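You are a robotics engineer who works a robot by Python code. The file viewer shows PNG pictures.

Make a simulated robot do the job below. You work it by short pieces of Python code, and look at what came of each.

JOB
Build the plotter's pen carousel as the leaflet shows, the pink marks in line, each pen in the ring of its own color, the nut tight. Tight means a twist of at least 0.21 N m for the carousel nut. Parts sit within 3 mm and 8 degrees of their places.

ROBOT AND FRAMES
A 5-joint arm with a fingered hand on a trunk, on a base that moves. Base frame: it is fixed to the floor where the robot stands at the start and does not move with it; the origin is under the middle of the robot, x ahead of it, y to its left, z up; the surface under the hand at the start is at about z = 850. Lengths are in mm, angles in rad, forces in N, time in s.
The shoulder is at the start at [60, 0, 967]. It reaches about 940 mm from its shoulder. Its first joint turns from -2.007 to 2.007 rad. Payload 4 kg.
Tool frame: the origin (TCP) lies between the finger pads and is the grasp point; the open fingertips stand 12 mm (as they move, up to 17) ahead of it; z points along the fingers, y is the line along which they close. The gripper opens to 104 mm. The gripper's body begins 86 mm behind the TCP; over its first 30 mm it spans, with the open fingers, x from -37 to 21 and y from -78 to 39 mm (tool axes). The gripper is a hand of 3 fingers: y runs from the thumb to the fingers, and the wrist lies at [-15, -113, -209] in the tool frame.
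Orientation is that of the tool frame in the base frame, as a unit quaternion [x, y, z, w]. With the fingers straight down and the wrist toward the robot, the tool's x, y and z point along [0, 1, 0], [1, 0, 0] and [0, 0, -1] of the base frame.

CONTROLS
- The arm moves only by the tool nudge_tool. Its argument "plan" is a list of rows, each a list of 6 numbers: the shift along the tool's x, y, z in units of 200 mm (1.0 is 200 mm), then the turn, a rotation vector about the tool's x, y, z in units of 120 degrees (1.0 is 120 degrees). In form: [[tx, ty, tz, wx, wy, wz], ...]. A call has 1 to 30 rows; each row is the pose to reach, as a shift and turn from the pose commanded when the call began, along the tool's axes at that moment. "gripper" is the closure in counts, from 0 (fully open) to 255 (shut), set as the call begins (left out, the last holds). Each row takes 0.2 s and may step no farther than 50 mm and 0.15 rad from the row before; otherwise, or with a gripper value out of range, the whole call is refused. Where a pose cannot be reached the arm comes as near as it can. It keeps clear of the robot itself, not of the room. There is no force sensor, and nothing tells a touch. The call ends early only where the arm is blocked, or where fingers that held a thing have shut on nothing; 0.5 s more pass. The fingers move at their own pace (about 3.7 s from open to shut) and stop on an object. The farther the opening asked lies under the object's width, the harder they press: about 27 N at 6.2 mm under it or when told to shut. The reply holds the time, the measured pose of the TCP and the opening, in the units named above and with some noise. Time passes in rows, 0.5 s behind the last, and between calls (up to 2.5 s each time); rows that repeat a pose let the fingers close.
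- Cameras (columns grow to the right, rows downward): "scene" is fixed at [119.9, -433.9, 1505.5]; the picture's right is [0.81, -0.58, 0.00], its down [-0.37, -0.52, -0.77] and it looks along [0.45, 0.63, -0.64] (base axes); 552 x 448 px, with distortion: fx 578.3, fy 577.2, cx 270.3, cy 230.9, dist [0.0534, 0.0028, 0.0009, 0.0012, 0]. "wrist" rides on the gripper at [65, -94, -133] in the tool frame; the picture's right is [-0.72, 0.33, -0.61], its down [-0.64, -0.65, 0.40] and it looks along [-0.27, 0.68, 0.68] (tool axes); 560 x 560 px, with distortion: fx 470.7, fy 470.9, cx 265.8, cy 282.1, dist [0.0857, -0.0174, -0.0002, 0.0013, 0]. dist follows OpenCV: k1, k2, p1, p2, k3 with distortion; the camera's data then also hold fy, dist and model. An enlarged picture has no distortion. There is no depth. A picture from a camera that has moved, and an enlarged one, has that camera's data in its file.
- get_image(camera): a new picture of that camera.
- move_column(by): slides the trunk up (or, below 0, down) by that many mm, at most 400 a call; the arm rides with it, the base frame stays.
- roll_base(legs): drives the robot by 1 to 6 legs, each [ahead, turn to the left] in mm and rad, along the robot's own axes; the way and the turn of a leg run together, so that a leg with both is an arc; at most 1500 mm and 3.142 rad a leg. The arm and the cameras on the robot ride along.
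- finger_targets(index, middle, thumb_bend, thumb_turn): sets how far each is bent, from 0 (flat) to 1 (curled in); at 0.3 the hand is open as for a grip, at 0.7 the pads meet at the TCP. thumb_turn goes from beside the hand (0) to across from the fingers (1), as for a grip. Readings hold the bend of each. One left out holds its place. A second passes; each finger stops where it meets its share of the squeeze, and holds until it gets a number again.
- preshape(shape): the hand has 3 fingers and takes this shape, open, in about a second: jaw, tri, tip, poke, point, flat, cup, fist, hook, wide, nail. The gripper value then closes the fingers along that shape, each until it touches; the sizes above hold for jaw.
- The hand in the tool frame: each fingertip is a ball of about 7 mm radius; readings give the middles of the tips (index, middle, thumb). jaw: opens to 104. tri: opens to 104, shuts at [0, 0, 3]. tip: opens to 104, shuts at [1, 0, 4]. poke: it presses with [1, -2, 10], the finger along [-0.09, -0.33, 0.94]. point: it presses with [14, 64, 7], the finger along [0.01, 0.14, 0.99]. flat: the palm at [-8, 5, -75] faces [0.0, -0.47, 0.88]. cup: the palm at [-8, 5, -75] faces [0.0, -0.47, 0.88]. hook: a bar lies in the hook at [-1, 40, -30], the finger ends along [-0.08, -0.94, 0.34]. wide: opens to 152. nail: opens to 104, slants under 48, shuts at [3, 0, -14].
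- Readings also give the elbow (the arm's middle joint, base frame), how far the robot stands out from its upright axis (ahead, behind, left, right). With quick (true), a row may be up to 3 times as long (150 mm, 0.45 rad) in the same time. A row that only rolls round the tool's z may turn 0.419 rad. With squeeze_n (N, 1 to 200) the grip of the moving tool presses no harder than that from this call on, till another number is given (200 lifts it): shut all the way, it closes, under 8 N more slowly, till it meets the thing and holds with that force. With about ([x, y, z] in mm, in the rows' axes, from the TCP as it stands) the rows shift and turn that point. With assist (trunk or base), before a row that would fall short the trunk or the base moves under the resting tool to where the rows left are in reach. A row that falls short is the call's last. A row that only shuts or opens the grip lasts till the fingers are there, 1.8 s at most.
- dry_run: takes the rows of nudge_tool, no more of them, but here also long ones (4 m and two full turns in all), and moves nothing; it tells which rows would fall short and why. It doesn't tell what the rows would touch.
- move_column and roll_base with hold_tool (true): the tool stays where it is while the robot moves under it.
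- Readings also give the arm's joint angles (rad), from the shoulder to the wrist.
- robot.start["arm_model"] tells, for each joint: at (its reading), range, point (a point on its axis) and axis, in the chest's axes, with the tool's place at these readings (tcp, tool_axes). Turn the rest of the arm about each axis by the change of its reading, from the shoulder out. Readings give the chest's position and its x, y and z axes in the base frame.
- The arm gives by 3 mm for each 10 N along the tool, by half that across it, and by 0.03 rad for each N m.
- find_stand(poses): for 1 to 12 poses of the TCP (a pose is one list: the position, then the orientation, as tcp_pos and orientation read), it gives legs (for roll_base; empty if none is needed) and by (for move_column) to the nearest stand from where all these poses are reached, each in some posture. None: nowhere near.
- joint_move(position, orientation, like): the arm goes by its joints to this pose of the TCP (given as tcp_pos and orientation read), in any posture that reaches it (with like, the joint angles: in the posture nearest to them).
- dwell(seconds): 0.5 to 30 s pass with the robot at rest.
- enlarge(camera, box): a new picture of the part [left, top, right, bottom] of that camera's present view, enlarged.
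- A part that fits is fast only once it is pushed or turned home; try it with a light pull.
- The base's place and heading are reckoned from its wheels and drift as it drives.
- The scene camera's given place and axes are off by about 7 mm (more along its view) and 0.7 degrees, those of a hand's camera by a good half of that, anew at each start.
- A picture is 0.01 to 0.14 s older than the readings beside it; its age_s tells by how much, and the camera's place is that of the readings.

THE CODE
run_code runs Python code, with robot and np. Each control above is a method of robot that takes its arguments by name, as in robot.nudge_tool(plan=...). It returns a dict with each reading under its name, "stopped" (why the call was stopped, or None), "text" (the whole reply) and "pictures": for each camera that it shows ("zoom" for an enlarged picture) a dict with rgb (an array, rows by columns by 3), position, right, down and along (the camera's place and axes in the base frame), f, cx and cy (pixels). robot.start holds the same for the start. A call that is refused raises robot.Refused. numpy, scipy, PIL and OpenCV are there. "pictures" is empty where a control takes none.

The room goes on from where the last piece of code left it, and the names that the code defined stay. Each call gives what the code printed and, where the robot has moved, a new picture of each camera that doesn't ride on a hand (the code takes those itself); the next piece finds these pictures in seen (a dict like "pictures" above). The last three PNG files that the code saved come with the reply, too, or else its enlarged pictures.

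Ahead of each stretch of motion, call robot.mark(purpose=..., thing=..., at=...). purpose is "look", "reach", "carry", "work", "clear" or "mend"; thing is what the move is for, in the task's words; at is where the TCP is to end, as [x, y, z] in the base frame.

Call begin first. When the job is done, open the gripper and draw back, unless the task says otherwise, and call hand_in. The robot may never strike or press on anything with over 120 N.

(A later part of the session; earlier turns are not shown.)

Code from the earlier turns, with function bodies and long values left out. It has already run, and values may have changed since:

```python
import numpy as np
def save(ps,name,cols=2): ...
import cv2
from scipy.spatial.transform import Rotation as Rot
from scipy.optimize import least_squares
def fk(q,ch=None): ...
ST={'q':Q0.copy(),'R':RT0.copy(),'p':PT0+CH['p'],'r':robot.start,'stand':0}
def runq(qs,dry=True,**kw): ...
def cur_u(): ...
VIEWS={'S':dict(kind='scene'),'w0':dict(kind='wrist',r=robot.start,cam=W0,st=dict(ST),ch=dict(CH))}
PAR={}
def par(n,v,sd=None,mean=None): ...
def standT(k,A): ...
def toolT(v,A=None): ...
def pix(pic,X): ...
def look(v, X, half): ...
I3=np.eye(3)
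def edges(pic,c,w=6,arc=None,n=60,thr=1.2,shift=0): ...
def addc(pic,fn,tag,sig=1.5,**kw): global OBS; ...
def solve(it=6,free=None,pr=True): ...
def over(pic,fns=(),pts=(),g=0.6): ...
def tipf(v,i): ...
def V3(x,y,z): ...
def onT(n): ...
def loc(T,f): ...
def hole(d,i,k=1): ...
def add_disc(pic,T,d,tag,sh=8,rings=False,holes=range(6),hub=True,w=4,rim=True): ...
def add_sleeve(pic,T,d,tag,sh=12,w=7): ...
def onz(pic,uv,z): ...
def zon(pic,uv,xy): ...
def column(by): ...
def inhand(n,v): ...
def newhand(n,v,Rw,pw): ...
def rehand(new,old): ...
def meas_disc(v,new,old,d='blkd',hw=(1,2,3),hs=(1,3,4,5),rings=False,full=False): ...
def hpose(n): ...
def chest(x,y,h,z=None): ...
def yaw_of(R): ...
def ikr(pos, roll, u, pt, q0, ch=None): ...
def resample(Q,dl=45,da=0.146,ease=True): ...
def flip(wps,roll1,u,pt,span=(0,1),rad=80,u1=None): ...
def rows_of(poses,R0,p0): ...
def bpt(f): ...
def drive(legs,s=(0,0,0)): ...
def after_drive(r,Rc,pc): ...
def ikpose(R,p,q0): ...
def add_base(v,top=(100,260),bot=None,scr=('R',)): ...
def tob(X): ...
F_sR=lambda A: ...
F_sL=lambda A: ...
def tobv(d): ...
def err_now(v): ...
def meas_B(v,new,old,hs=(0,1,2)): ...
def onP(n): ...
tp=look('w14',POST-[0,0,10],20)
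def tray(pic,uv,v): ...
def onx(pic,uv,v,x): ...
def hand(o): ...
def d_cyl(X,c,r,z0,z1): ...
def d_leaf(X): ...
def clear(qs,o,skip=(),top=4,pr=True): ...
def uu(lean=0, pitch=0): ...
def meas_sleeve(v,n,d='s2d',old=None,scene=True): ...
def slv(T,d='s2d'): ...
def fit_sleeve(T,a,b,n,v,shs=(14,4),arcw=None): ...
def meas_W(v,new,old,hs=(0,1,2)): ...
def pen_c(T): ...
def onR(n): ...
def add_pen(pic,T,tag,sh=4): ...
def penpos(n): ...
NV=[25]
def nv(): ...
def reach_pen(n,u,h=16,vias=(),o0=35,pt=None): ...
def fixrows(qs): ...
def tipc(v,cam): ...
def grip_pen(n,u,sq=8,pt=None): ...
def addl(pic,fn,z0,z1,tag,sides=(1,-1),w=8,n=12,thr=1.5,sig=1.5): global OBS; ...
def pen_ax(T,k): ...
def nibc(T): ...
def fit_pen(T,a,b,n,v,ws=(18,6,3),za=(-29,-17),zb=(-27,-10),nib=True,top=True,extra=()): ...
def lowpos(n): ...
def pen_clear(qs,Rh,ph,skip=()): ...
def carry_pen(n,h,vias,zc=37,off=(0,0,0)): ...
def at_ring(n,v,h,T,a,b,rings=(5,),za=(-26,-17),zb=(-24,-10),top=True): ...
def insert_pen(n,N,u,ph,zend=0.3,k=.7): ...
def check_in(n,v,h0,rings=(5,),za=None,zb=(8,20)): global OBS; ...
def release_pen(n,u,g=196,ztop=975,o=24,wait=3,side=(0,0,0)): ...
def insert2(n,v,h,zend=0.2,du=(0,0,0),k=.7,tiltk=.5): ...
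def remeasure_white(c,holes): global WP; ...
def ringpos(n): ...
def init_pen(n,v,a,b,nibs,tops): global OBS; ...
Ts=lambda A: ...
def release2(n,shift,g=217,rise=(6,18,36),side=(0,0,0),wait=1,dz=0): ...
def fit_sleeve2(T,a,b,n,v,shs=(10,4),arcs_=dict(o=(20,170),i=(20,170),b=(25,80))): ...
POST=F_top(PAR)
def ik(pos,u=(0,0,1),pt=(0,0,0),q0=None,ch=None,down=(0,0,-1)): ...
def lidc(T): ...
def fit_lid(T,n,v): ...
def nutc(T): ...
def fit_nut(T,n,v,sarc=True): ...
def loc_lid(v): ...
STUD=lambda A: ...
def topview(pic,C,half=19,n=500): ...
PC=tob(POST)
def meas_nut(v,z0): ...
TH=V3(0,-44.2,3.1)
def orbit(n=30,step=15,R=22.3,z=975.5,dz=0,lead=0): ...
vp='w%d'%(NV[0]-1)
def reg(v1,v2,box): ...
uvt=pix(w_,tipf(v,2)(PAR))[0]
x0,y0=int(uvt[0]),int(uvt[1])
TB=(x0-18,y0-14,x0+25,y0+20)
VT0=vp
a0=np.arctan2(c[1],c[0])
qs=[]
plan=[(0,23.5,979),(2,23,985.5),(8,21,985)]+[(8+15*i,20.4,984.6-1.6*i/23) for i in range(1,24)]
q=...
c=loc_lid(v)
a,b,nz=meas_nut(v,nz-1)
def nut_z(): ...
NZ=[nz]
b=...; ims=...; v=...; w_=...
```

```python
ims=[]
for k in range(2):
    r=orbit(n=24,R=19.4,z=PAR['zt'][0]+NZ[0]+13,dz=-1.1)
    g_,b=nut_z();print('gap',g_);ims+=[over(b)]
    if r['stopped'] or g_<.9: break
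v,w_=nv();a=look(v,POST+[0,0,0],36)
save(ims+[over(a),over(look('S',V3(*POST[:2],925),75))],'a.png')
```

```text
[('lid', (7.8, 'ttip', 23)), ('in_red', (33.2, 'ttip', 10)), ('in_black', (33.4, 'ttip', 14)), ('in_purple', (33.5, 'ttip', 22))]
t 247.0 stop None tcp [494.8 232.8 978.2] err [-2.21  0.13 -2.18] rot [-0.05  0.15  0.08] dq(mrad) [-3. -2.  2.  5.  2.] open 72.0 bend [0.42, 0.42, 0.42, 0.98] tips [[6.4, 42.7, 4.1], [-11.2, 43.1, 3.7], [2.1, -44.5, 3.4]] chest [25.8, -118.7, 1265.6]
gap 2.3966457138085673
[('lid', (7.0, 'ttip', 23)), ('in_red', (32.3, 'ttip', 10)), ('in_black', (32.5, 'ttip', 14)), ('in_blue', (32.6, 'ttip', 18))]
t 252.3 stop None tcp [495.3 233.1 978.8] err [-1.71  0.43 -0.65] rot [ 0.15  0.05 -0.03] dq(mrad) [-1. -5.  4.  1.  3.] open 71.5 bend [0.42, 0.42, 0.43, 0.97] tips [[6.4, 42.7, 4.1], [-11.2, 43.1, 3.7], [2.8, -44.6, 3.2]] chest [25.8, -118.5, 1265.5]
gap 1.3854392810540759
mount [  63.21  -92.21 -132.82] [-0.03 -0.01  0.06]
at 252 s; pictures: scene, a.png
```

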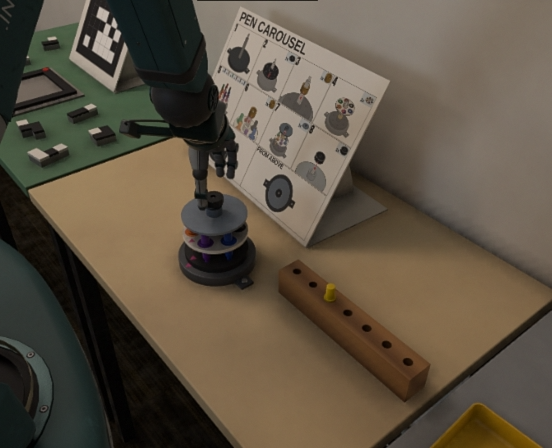

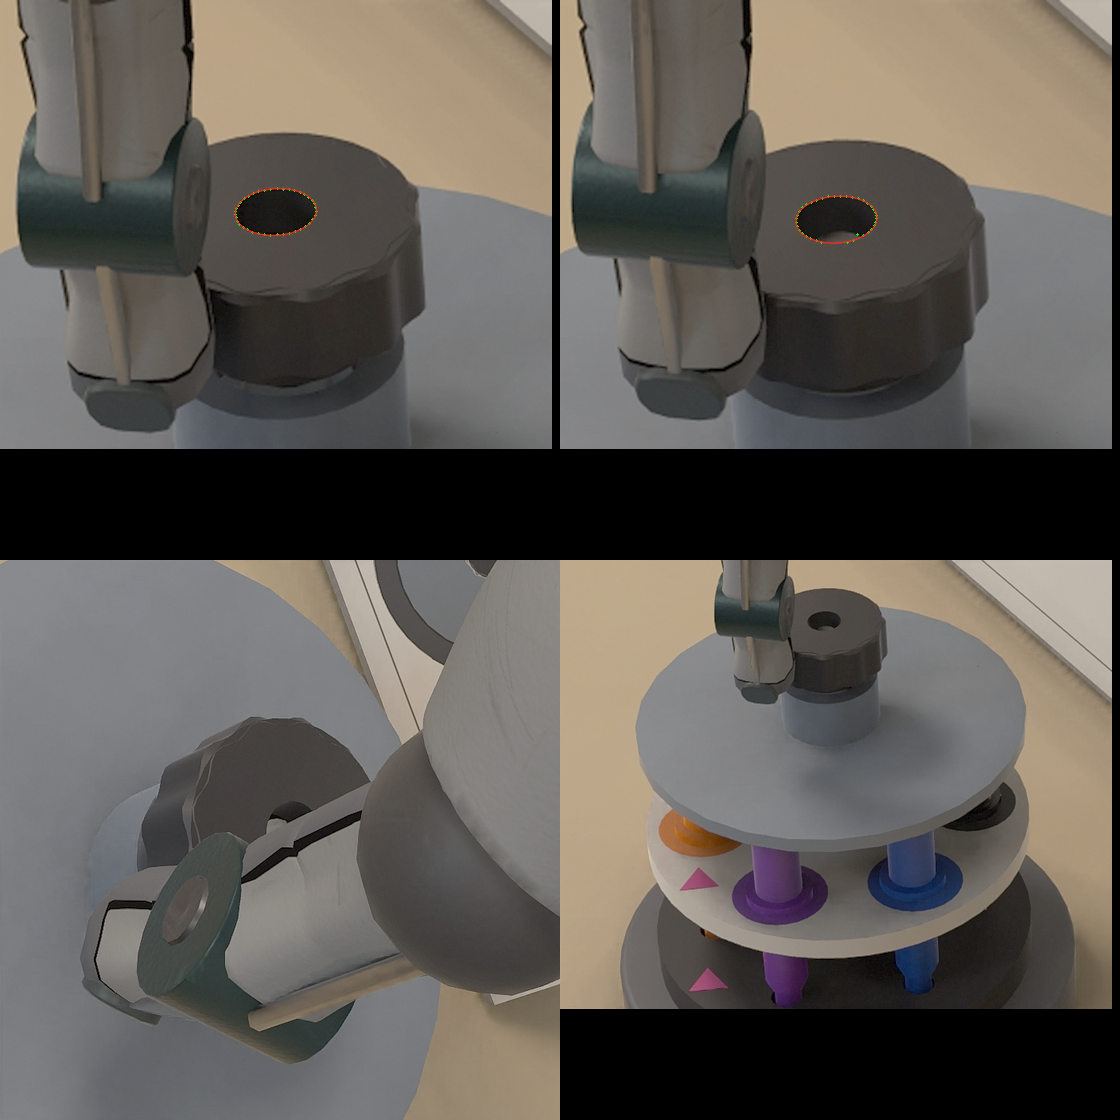

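```python
def nut_z():
    b=look('S',POST+[0,0,3],30);n='nzq';par(n,[.14,.08,NZ[0],0],[.2,.01,4,.01]);f=nutc(onP(n))
    for sh in (8,2): addc(b,f[0],'nzqh',w=4,shift=sh,n=40,arc=(60,300));solve(it=3,free=[n],pr=False)
    NZ[0]=PAR[n][2];return PAR[n][2]-PAR['lidP'][2]-PAR['lidd'][5],b
g0=nut_z()[0];print(g0);ims=[]
for k in range(3):
    r=orbit(n=12,R=19.4,z=PAR['zt'][0]+NZ[0]+13,dz=-.5)
    g_,b=nut_z();print('gap',g_);ims+=[over(b)]
    if r['stopped'] or g0-g_<.25: break
    g0=g_
v,w_=nv();a=look(v,POST+[0,0,0],36)
save(ims+[over(look('S',V3(*POST[:2],925),75))],'a.png')
```

```text
1.3768068490734038
[('lid', (7.0, 'ttip', 0)), ('in_red', (31.4, 'ttip', 10)), ('in_green', (31.9, 'ttip', 6)), ('in_orange', (32.4, 'ttip', 2))]
t 255.2 stop None tcp [534.9 247.  979.8] err [0.66 0.71 0.77] rot [ 0.15  0.05 -0.13] dq(mrad) [-1. -6. -2.  3.  3.] open 71.1 bend [0.42, 0.42, 0.43, 1.0] tips [[6.4, 42.7, 4.1], [-11.2, 43.1, 3.7], [-0.9, -41.6, 2.7]] chest [26.4, -118.0, 1265.5]
gap 0.9633908088578806
[('lid', (6.2, 'ttip', 11)), ('in_black', (31.7, 'ttip', 2)), ('in_blue', (31.8, 'ttip', 6)), ('in_purple', (31.9, 'ttip', 10))]
t 258.1 stop None tcp [497.  231.1 978. ] err [-0.01 -1.57 -0.62] rot [-0.    0.26 -0.03] dq(mrad) [-1. -4.  1.  4.  2.] open 72.9 bend [0.42, 0.42, 0.42, 0.98] tips [[6.4, 42.7, 4.1], [-11.2, 43.1, 3.7], [1.4, -44.2, 2.8]] chest [25.9, -118.6, 1265.5]
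gap 0.5571388728736082
[('lid', (6.2, 'ttip', 0)), ('in_red', (30.6, 'ttip', 10)), ('in_green', (31.1, 'ttip', 6)), ('in_orange', (31.6, 'ttip', 2))]
t 261.0 stop None tcp [535.9 246.4 979.2] err [1.66 0.11 0.99] rot [ 0.   -0.   -0.13] dq(mrad) [-1. -6. -1.  7.  2.] open 71.9 bend [0.42, 0.42, 0.42, 0.99] tips [[6.4, 42.7, 4.1], [-11.2, 43.1, 3.7], [0.5, -41.7, 2.8]] chest [26.5, -118.0, 1265.5]
gap 0.18659565404010436
mount [  63.72  -92.94 -131.9 ] [0.07 0.05 0.01]
at 261 s; pictures: scene, a.png
```

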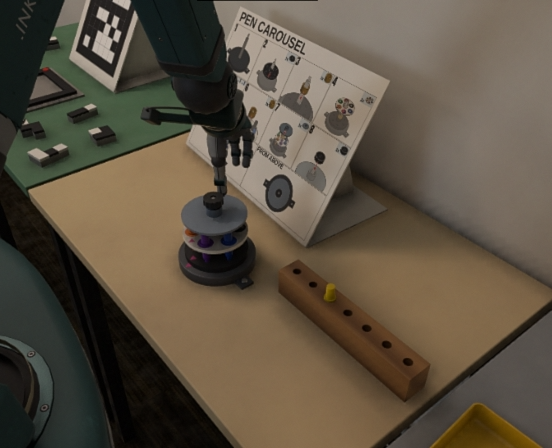

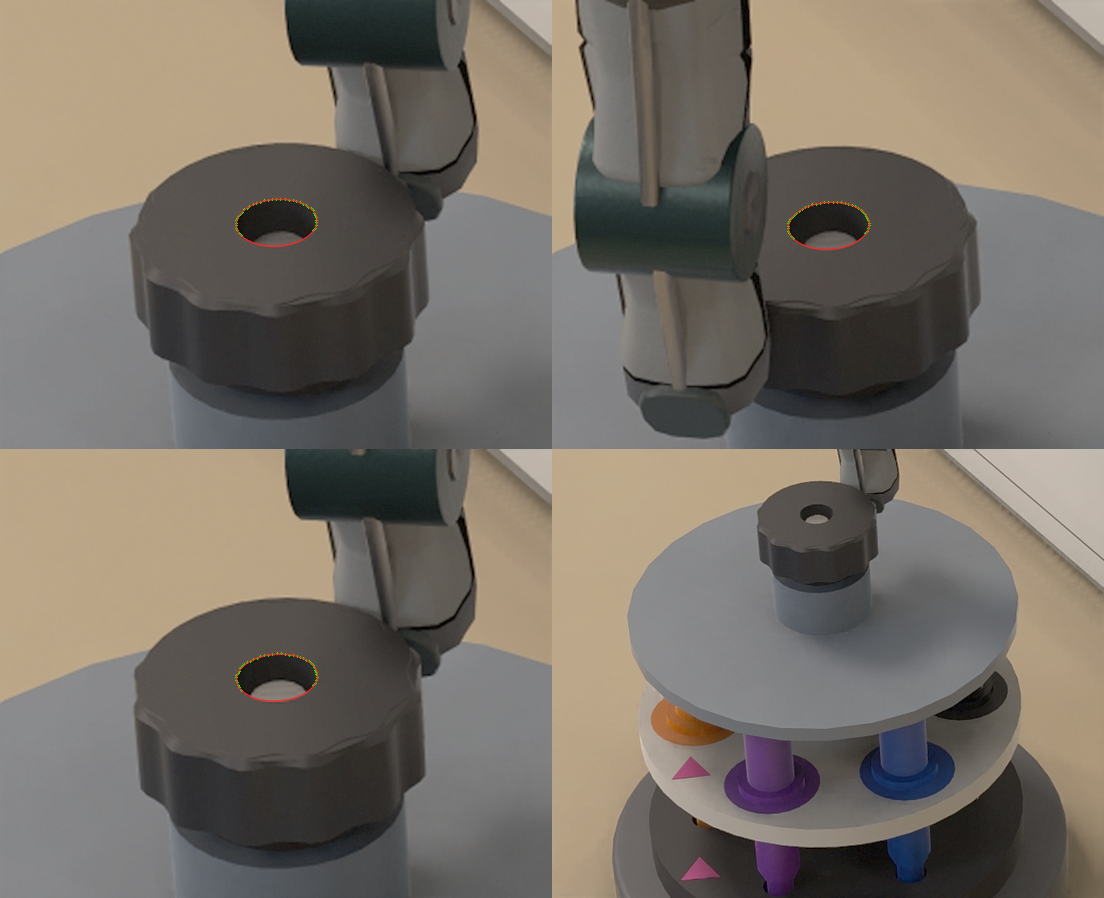

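```python
g0=g_
r=orbit(n=11,R=19.2,z=PAR['zt'][0]+NZ[0]+11.5,dz=-.3)
g_,b=nut_z();print('gap',g_)
v,w_=nv();c=loc_lid(v);a=look(v,POST+[0,0,0],30)
save([over(b),over(a),topview(a,V3(*POST[:2],PAR['zt'][0]+NZ[0]+16)),topview(b,V3(*POST[:2],PAR['zt'][0]+NZ[0]+16))],'a.png')
```

```text
[('lid', (4.2, 'ttip', 10)), ('in_black', (29.6, 'ttip', 2)), ('in_blue', (29.8, 'ttip', 6)), ('in_purple', (29.9, 'ttip', 10))]
t 263.7 stop None tcp [497.5 228.3 976.3] err [-2.4   0.28 -0.24] rot [-0.05  0.15  0.19] dq(mrad) [-2. -4.  3.  5.  0.] open 69.2 bend [0.42, 0.42, 0.45, 0.96] tips [[6.4, 42.7, 4.1], [-11.2, 43.1, 3.7], [5.5, -44.3, 2.4]] chest [26.0, -119.0, 1265.5]
gap -0.27609338530560024
mount [  62.42  -92.3  -132.7 ] [ 0.02 -0.01  0.04]
at 264 s; pictures: scene, a.png
```

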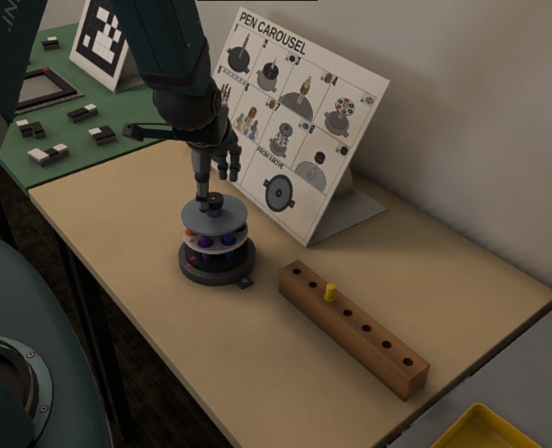

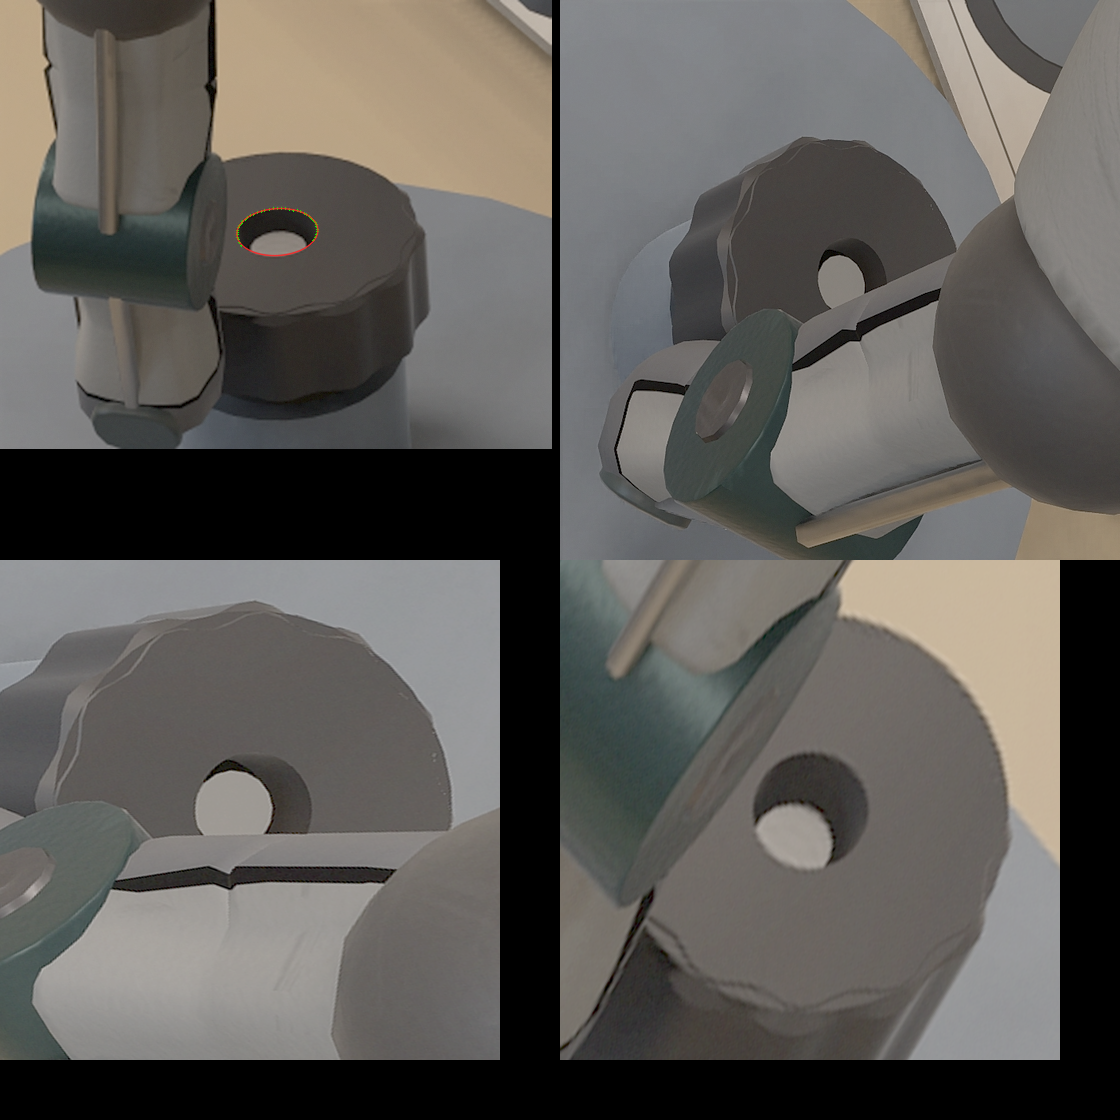

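```python
GT=V3(-1.5,-.3,3.5);ZN=PAR['zt'][0]+NZ[0]+10.8;NC=V3(PC[0],PC[1],ZN)
def to_lean(l1,n,p0=None):
    u0=cur_u();u1=uu(l1,1);c0=ST['p']+ST['R']@GT;q=ST['q'];qs=[]
    for f in np.linspace(0,1,n+1)[1:]:
        g=min(1,f*1.3);q=ik(c0*(1-g)+NC*g,u0*(1-f)+u1*f,GT,q);qs.append(q)
    return qs
qs=to_lean(16,6);robot.mark(purpose='work',thing='carousel nut',at=[float(t) for t in fk(qs[-1])[1].round()])
r=runq(qs+[qs[-1]]*6,gripper=255,squeeze_n=20)
def lobes(pic,z,arc):
    # phase of the 12 lobes from the outline of the rim at height z
    C=V3(POST[0]+.14,POST[1]+.08,z);E,th=edges(pic,(C,I3,15.7),w=9,arc=arc,n=70,thr=1.0)
    X=np.array([onz(pic,e,z) for e in E])-C;an=np.arctan2(X[:,1],X[:,0]);rr=np.hypot(X[:,0],X[:,1]);A_=np.c_[np.cos(12*an),np.sin(12*an),np.ones(len(an)),np.unwrap(an)-np.unwrap(an).mean()]
    s=least_squares(lambda x:A_@x-rr,[0,0,15.7,0],loss='cauchy',f_scale=.12).x
    return round(float(np.degrees(np.arctan2(s[1],s[0]))/12%30),1),round(float(np.hypot(*s[:2])),2)
def nut_state():
    v,w_=nv();c=loc_lid(v);g_,b=nut_z();a=look(v,POST,30);zb=PAR['zt'][0]+NZ[0]
    R,p=toolT(v);dR=np.degrees(Rot.from_matrix(standT(1,PAR)[0].T@R@ST['R'].T).as_rotvec())
    print('gap %.2f'%g_,'lobes wrist',lobes(a,zb+5,(-80,-5)),'scene',lobes(b,zb+5,(5,80)),'hand yaw',round(yaw_of(ST['R']),1),'twist',dR,'err',err_now(v))
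    return [over(a),over(b),topview(a,V3(*POST[:2],zb+16))]
IM=nut_state();save(IM,'a.png',3)
```

```text
t 266.4 stop None tcp [480.6 215.9 976.9] err [1.8  2.59 1.37] rot [ 0.42 -0.16 -0.12] dq(mrad) [-1. -5. -2. -4.  7.] open 19.0 bend [0.65, 0.65, 0.55, 1.0] tips [[8.3, 12.5, 4.8], [-11.4, 11.5, 5.3], [2.4, -25.7, 2.4]] chest [25.8, -116.8, 1266.5]
mount [  65.3   -93.31 -130.47] [-0.02  0.01  0.08]
gap -0.26 lobes wrist (28.0, 0.47) scene (27.2, 0.47) hand yaw 149.9 twist [ 0.37 -0.14 -0.1 ] err [1.7  3.05 0.58]
at 266 s; pictures: scene, a.png
```

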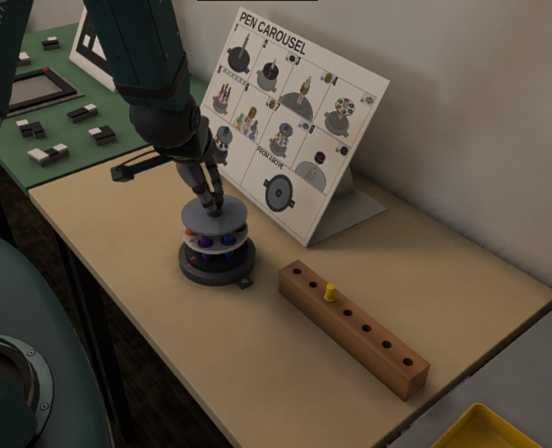

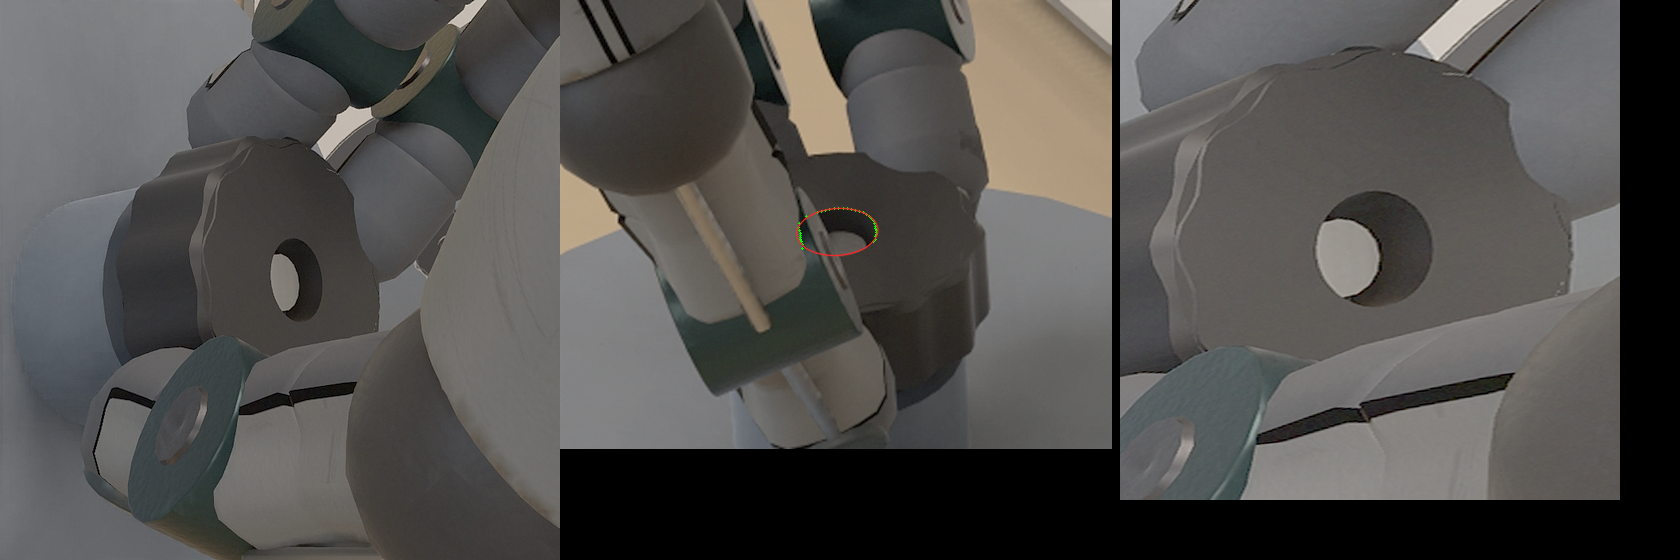

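```python
GT=V3(-1.0,-5,3.5)
def stroke(l1,n=5,**kw):
    u0=cur_u();u1=uu(l1,1);q=ST['q'];qs=[]
    for f in np.linspace(0,1,n+1)[1:]: q=ik(NC,u0*(1-f**1.3)+u1*f**1.3,GT,q);qs.append(q)
    runq(fixrows(qs),**kw);return nut_state()
IM=stroke(0);save(IM,'a.png',3)
```

```text
t 267.8 stop None tcp [484.3 217.3 975.2] err [ 0.3   1.55 -0.96] rot [ 0.01 -0.29  0.11] dq(mrad) [-4. -2. -1. -2. -2.] open 16.0 bend [0.67, 0.67, 0.56, 1.0] tips [[7.4, 9.0, 5.6], [-10.0, 10.3, 3.9], [-0.1, -27.4, 3.3]] chest [25.1, -117.4, 1265.0]
mount [  64.7   -93.9  -133.24] [ 0.05  0.19 -0.1 ]
gap -0.30 lobes wrist (17.6, 0.36) scene (17.7, 0.49) hand yaw 128.6 twist [ 0.05 -0.2   0.14] err [0.15 2.13 0.  ]
at 268 s; pictures: scene, a.png
```

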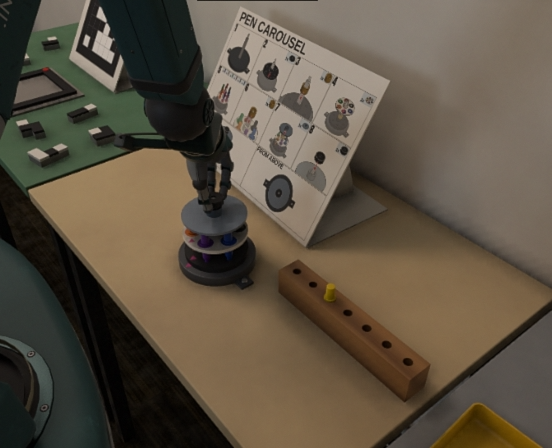

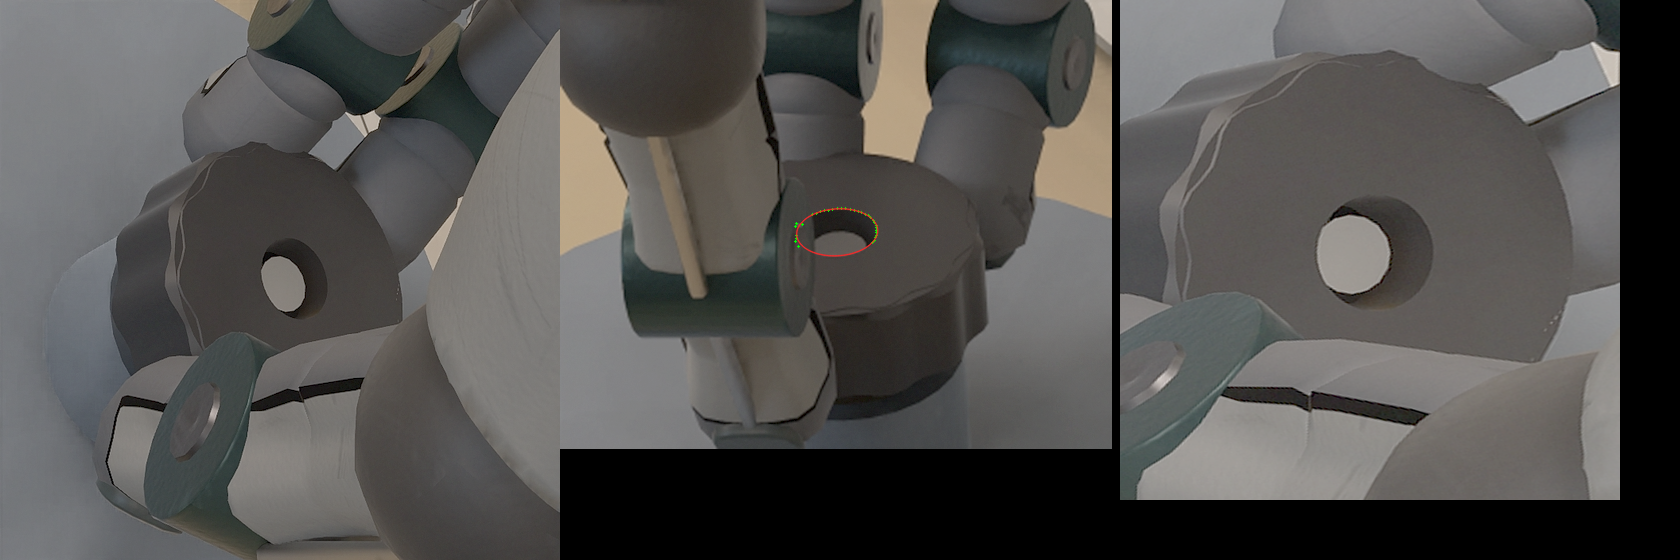

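```python
GT=V3(-1.0,-5.5,3.5)
IM=stroke(-17);save(IM,'a.png',3)
```

```text
t 269.1 stop None tcp [486.5 215.8 976.3] err [ 0.49  2.49 -0.01] rot [-0.09 -0.26  0.42] dq(mrad) [-4. -4. -4. -0. -4.] open 16.9 bend [0.68, 0.68, 0.55, 1.0] tips [[4.8, 8.6, 3.4], [-10.6, 9.8, 3.8], [2.5, -26.6, 3.0]] chest [25.5, -117.1, 1265.1]
mount [  65.    -93.03 -131.67] [-0.07  0.25  0.04]
gap -0.39 lobes wrist (25.4, 0.47) scene (25.5, 0.47) hand yaw 106.1 twist [ 0.01 -0.24  0.33] err [0.93 2.69 0.48]
at 269 s; pictures: scene, a.png
```

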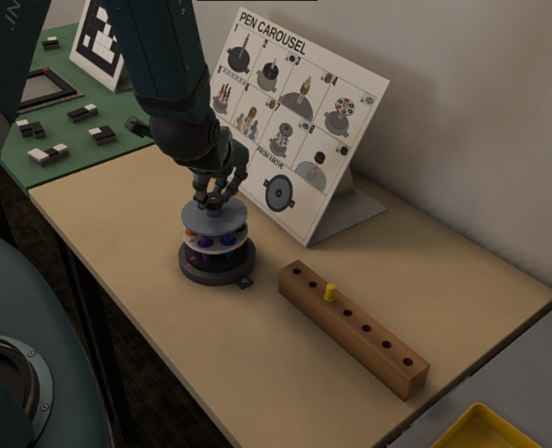

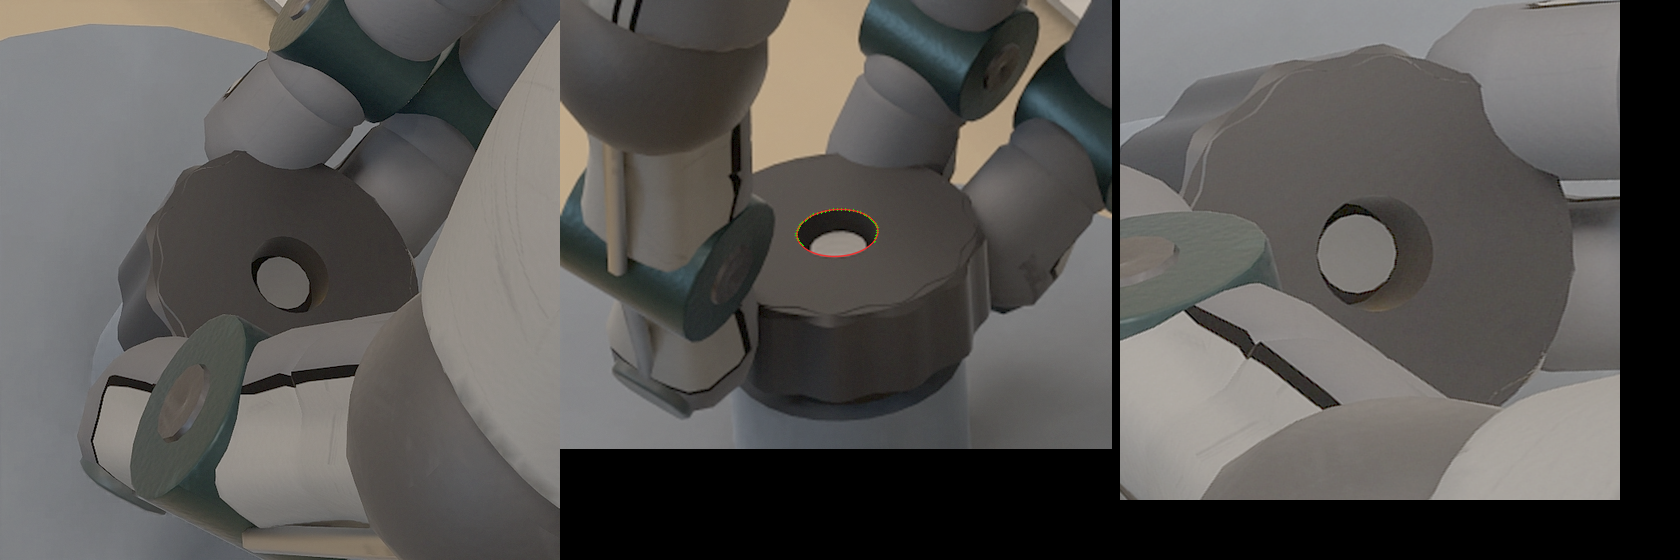

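```python
def lid_z():
    c=look('S',V3(*POST[:2],935),62);par('lidQ',PAR['lidP'],[.5,.01,2,.01])
    for f,arc,tg in zip(lidc(onP('lidQ'))[1:],[(-100,100),(-80,80)],'tb'): addc(c,f,'lidQ'+tg,w=3,arc=arc)
    solve(free=['lidQ'],pr=False);print('lid',PAR['lidQ'][:3]-PAR['lidP'][:3]);return c
lid_z()
def regrip(l0=21,sq=20):
    global GT,NC
    GT=V3(-1.3,-.8,3.5);NC=V3(PC[0],PC[1],PAR['zt'][0]+NZ[0]+10.1)
    qs=fixrows([ST['q']]*3+to_lean(l0,8))
    robot.mark(purpose='work',thing='carousel nut',at=[float(t) for t in fk(qs[-1])[1].round()])
    runq(qs,gripper=160)
    r=runq([ST['q']]*5,gripper=255,squeeze_n=sq)
    return nut_state()
I0=regrip();I1=stroke(0);I2=stroke(-21)
save(I0+I1+I2,'a.png',3)
```

```text
lid [-0.05  0.   -0.13]
t 272.7 stop None tcp [478.4 214.  973.7] err [-0.41  0.42 -0.88] rot [ 0.1  -0.02  0.08] dq(mrad) [-0. -3.  2. -1.  1.] open 41.1 bend [0.55, 0.55, 0.54, 1.0] tips [[5.4, 25.9, 4.1], [-10.8, 27.4, 3.8], [-0.1, -27.2, 2.8]] chest [25.0, -117.8, 1265.0]
t 275.0 stop None tcp [478.2 213.8 973.7] err [-0.61  0.22 -0.88] rot [ 0.14  0.09 -0.03] dq(mrad) [-0. -3.  2.  1.  5.] open 24.1 bend [0.62, 0.62, 0.6, 1.0] tips [[6.0, 16.3, 4.0], [-10.4, 17.4, 3.6], [1.4, -19.5, 3.0]] chest [25.3, -117.2, 1266.0]
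mount [  63.43  -94.8  -132.39] [0.18 0.07 0.11]
gap -0.37 lobes wrist (26.9, 0.44) scene (25.5, 0.48) hand yaw 155.7 twist [ 0.09  0.12 -0.07] err [-0.67 -0.34 -0.54]
t 276.9 stop None tcp [478.1 215.5 975.2] err [-2.43  2.13 -0.08] rot [-0.05 -0.13  0.33] dq(mrad) [-5. -2. -1.  1. -3.] open 20.6 bend [0.64, 0.62, 0.62, 1.0] tips [[7.4, 14.9, 3.5], [-11.0, 18.3, 3.8], [-0.6, -21.2, 2.1]] chest [25.0, -117.0, 1266.0]
mount [  63.02  -93.61 -131.51] [ 0.09  0.02 -0.07]
gap -0.41 lobes wrist (15.1, 0.3) scene (14.4, 0.47) hand yaw 128.6 twist [-0.06 -0.09  0.31] err [-1.4   1.81 -0.34]
t 278.3 stop None tcp [480.  214.5 975.7] err [-1.5   2.5   0.19] rot [-0.01 -0.25  0.58] dq(mrad) [-5. -2. -0.  0. -5.] open 20.6 bend [0.63, 0.62, 0.62, 1.0] tips [[7.1, 16.4, 4.3], [-11.7, 18.0, 3.9], [-2.6, -20.2, 2.6]] chest [24.3, -117.0, 1264.8]
mount [  65.33  -92.97 -130.84] [0.02 0.01 0.21]
gap -0.47 lobes wrist (27.0, 0.48) scene (26.5, 0.47) hand yaw 101.9 twist [-0.   -0.18  0.4 ] err [-1.19  2.97 -0.06]
at 278 s; pictures: scene, a.png
```

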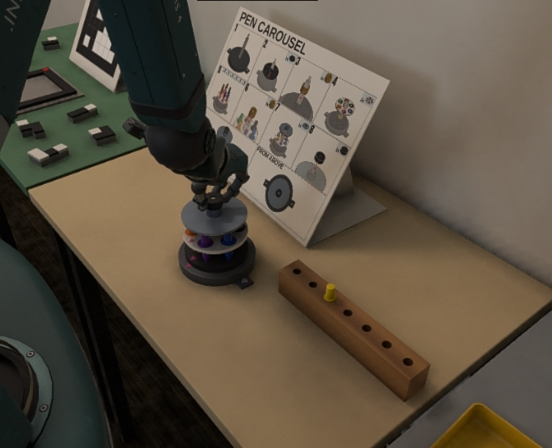

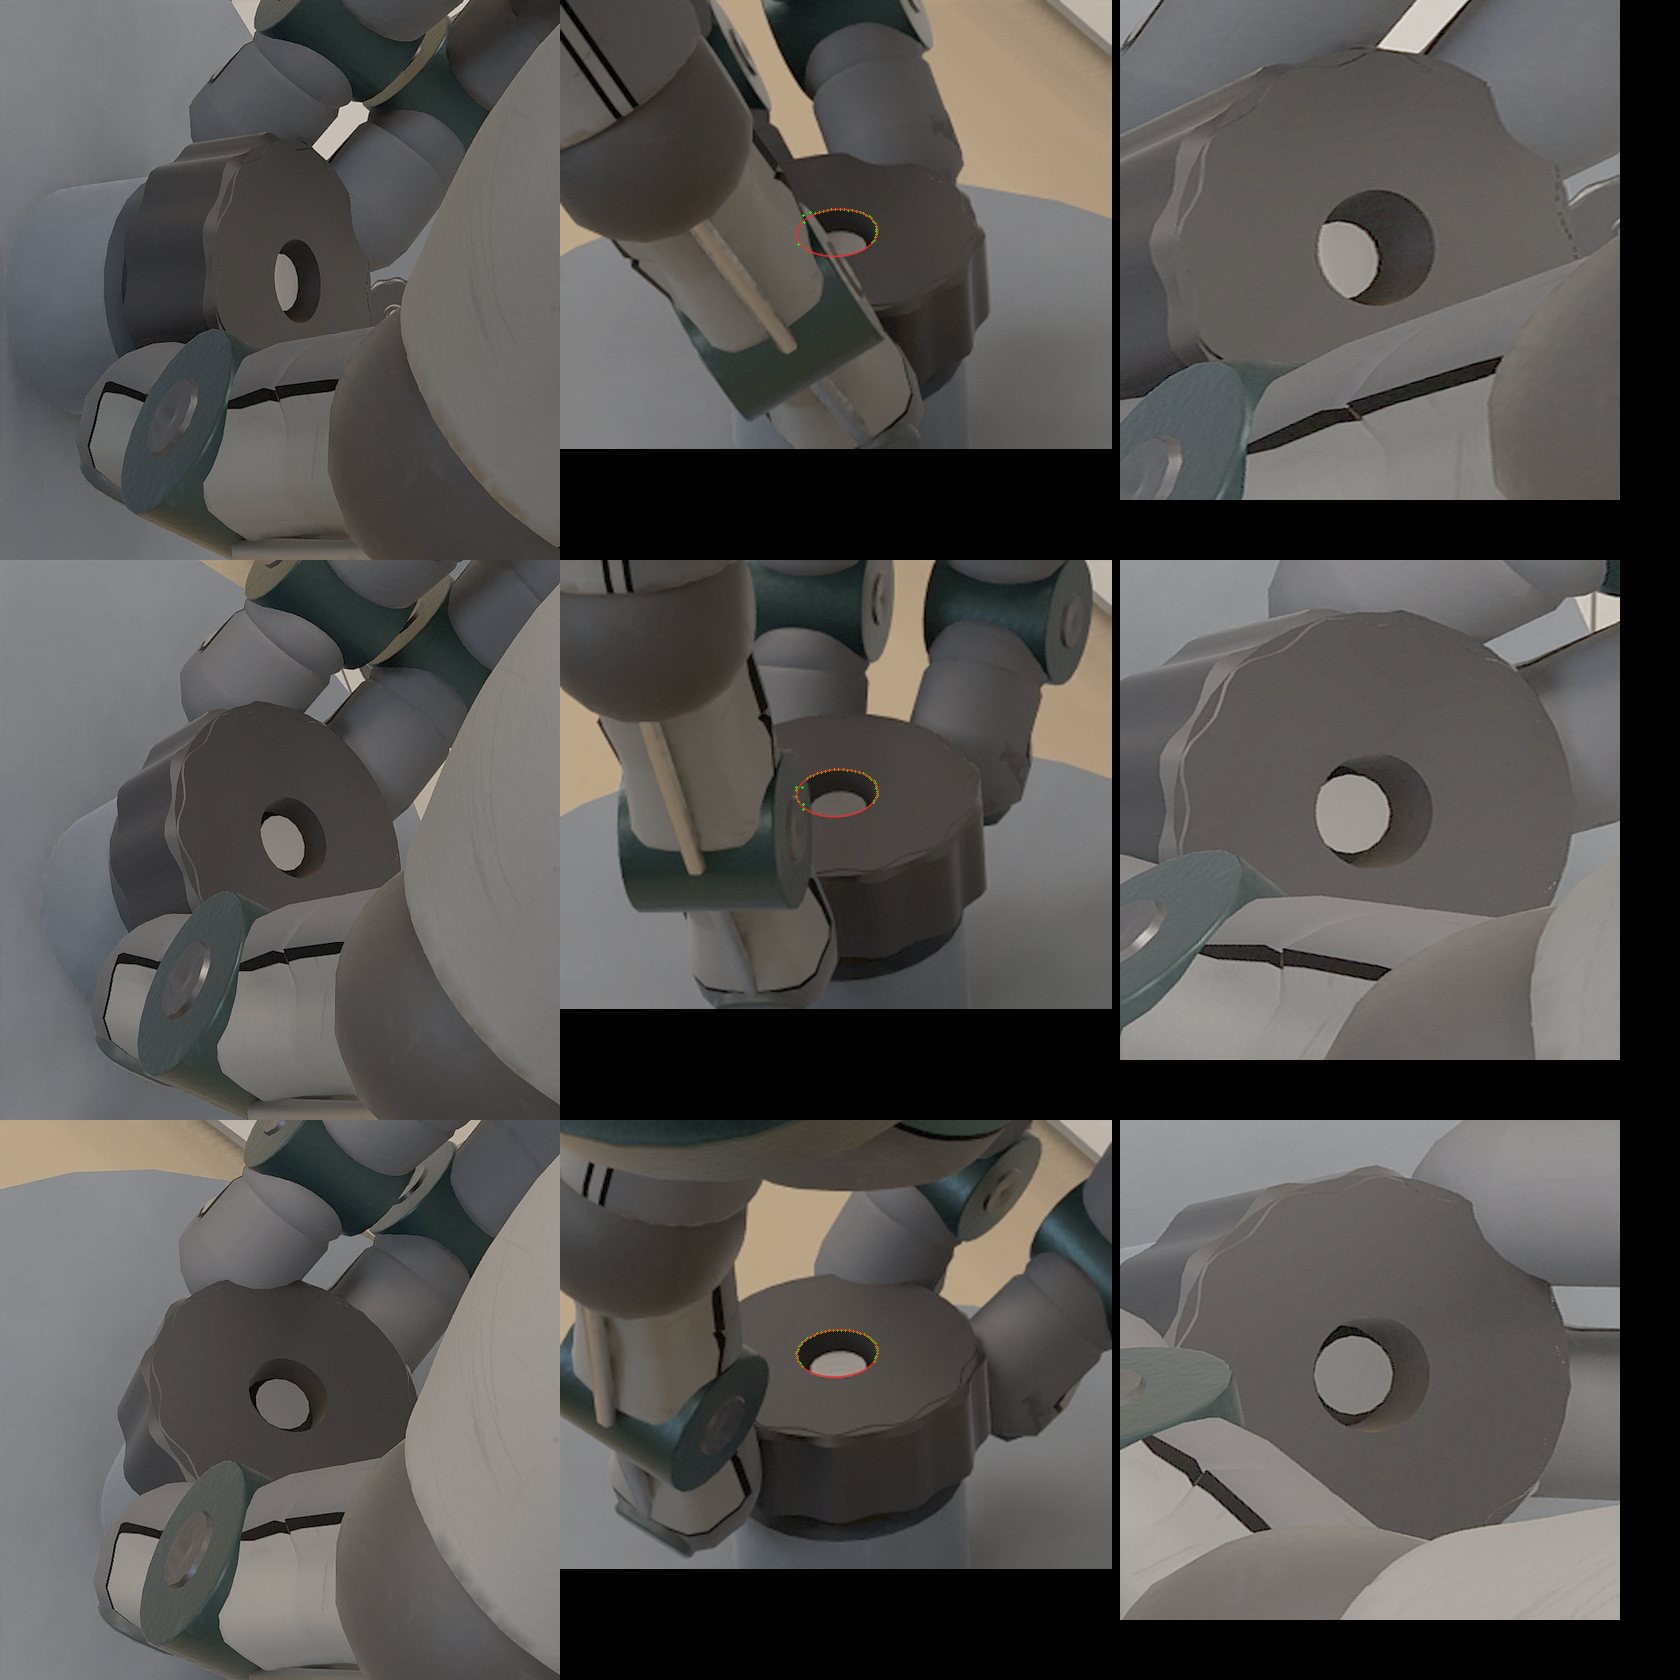

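```python
lid_z()
I0=regrip(l0=19,sq=200);I1=stroke(0);I2=stroke(-21);lid_z()
save(I0[:2]+I1[:2]+I2[:2],'a.png',2)
```

```text
lid [-0.06  0.   -0.18]
t 282.5 stop None tcp [478.9 213.3 973.4] err [-0.07 -0.31 -1.19] rot [0.18 0.02 0.01] dq(mrad) [ 0. -4.  2. -1.  2.] open 38.2 bend [0.55, 0.55, 0.55, 1.0] tips [[6.0, 26.6, 4.6], [-11.9, 25.6, 3.4], [-0.2, -28.2, 3.1]] chest [25.6, -118.7, 1265.6]
t 284.4 stop None tcp [479.1 213.1 973.7] err [ 0.13 -0.51 -0.89] rot [ 0.17 -0.09 -0.09] dq(mrad) [ 0. -4.  2. -1.  4.] open 21.4 bend [0.62, 0.63, 0.6, 1.0] tips [[5.7, 17.8, 3.9], [-11.0, 16.5, 3.1], [-0.4, -20.2, 3.0]] chest [25.6, -118.8, 1265.6]
mount [  63.83  -92.85 -132.69] [0.09 0.09 0.27]
gap -0.45 lobes wrist (28.2, 0.44) scene (27.6, 0.49) hand yaw 153.5 twist [ 0.16 -0.05 -0.17] err [ 0.11 -0.53  0.11]
t 285.9 stop None tcp [478.4 215.6 974.7] err [-2.13  2.23 -0.5 ] rot [-0.1   0.02  0.48] dq(mrad) [-6. -2.  1.  2. -2.] open 19.7 bend [0.63, 0.63, 0.62, 1.0] tips [[5.0, 15.6, 4.1], [-11.0, 16.5, 3.1], [-7.8, -18.4, 1.5]] chest [25.6, -118.9, 1265.6]
mount [  63.98  -92.92 -131.79] [-0.    0.04  0.08]
gap -0.42 lobes wrist (23.0, 0.2) scene (26.1, 0.47) hand yaw 128.6 twist [-0.09  0.01  0.37] err [-2.14  1.61 -0.62]
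t 287.4 stop None tcp [479.2 212.3 975.1] err [-2.3   0.3  -0.33] rot [-0.44 -0.1   0.86] dq(mrad) [ -6.  -8.   2.   9. -10.] open 19.8 bend [0.62, 0.62, 0.62, 1.0] tips [[6.4, 17.1, 4.4], [-11.7, 17.9, 3.1], [-6.6, -18.8, 1.6]] chest [26.0, -120.0, 1265.6]
mount [  65.09  -92.89 -133.49] [0.07 0.12 0.27]
few lidPt2 w84
gap -0.50 lobes wrist (6.8, 0.45) scene (6.9, 0.44) hand yaw 101.9 twist [-0.3  -0.04  0.61] err [-1.72  1.34  0.68]
lid [-0.07  0.   -0.21]
at 287 s; pictures: scene, a.png
```

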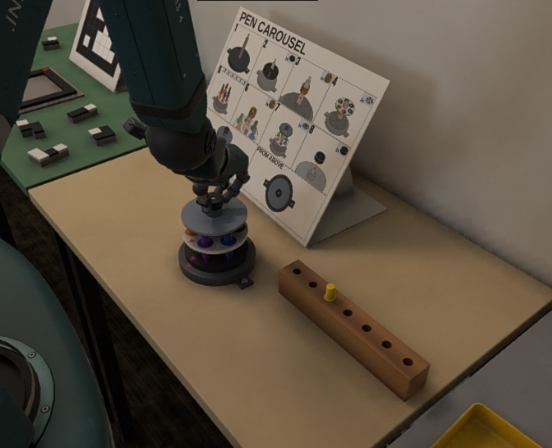

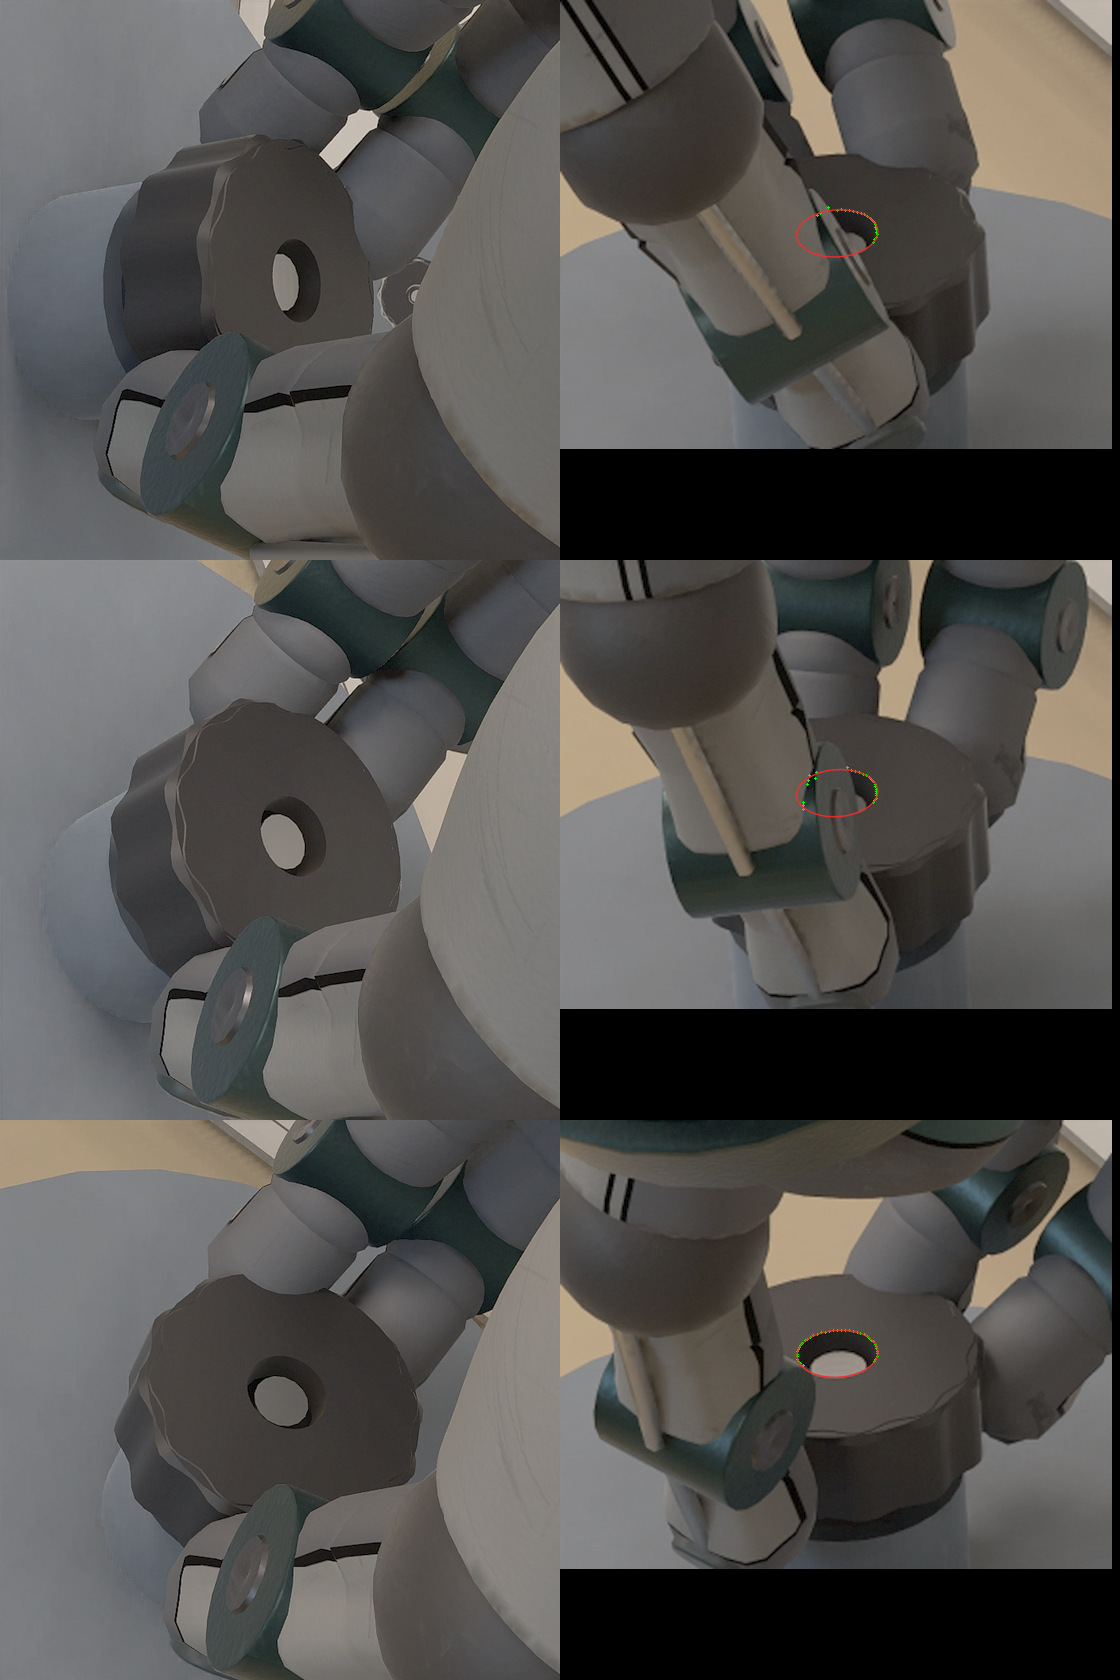

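```python
import inspect
a=look('S',V3(*POST[:2],915),85)
b=look('S',V3(*POST[:2],880),55)
save([a['rgb'],b['rgb']],'a.png',2)
```

```text
at 287 s; pictures: a.png
```

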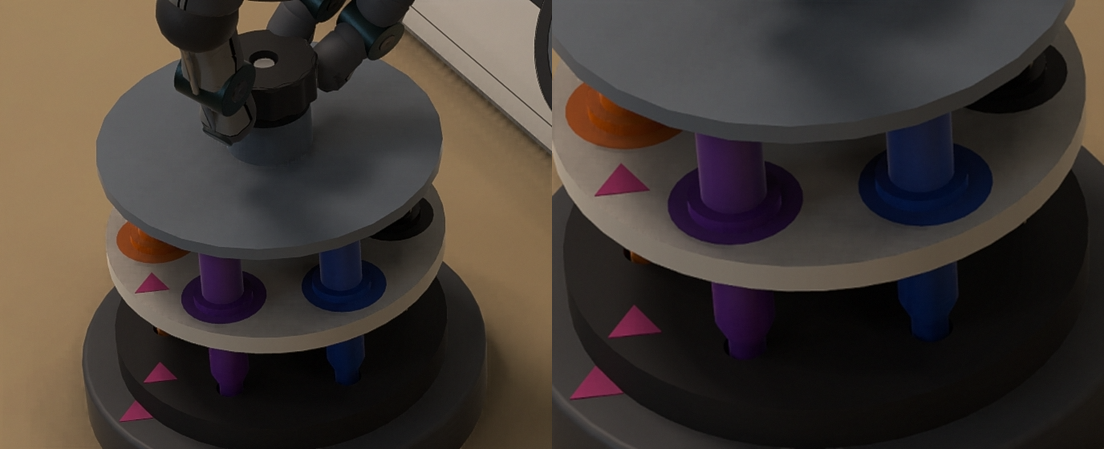

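```python
I0=regrip(l0=19,sq=200)
I2=stroke(-21,n=10)
c=lid_z()
print(ST['r']['fingertips'])
save(I0+I2,'a.png',3)
```

```text
t 291.5 stop None tcp [479.5 213.9 975.7] err [0.53 0.29 1.15] rot [ 0.16 -0.09  0.02] dq(mrad) [ 0. -6.  2.  2.  2.] open 39.5 bend [0.55, 0.55, 0.54, 1.0] tips [[6.0, 27.1, 4.0], [-11.4, 27.0, 3.8], [-0.1, -28.0, 2.9]] chest [25.4, -119.9, 1265.7]
t 293.4 stop None tcp [477.  214.5 974.1] err [-1.97  0.89 -0.45] rot [-0.03  0.21  0.11] dq(mrad) [-4. -4.  1.  6.  6.] open 18.5 bend [0.63, 0.63, 0.61, 1.0] tips [[2.8, 15.5, 4.3], [-11.8, 16.3, 4.2], [-0.2, -21.0, 3.1]] chest [25.2, -119.4, 1265.7]
mount [  63.73  -93.65 -131.68] [0.07 0.1  0.15]
gap -0.48 lobes wrist (7.1, 0.51) scene (8.9, 0.38) hand yaw 153.5 twist [0.01 0.2  0.05] err [-1.64  1.25 -0.13]
t 295.9 stop None tcp [480.  213.4 974.9] err [-1.5  1.4 -0.5] rot [-0.37  0.02  0.71] dq(mrad) [ -6.  -7.  -0.   7. -10.] open 17.1 bend [0.62, 0.62, 0.62, 1.0] tips [[4.0, 16.9, 4.0], [-12.1, 16.6, 4.8], [-7.4, -18.7, 2.5]] chest [25.8, -120.4, 1265.8]
mount [  64.93  -93.35 -132.4 ] [-0.11  0.06 -0.09]
few lidPt2 w86
gap -0.51 lobes wrist (6.7, 0.45) scene (6.8, 0.46) hand yaw 101.9 twist [-0.25 -0.07  0.6 ] err [-1.14  1.65  0.45]
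lid [-0.07  0.   -0.21]
[[4.0, 16.9, 4.0], [-12.1, 16.6, 4.8], [-7.4, -18.7, 2.5]]
at 296 s; pictures: scene, a.png
```

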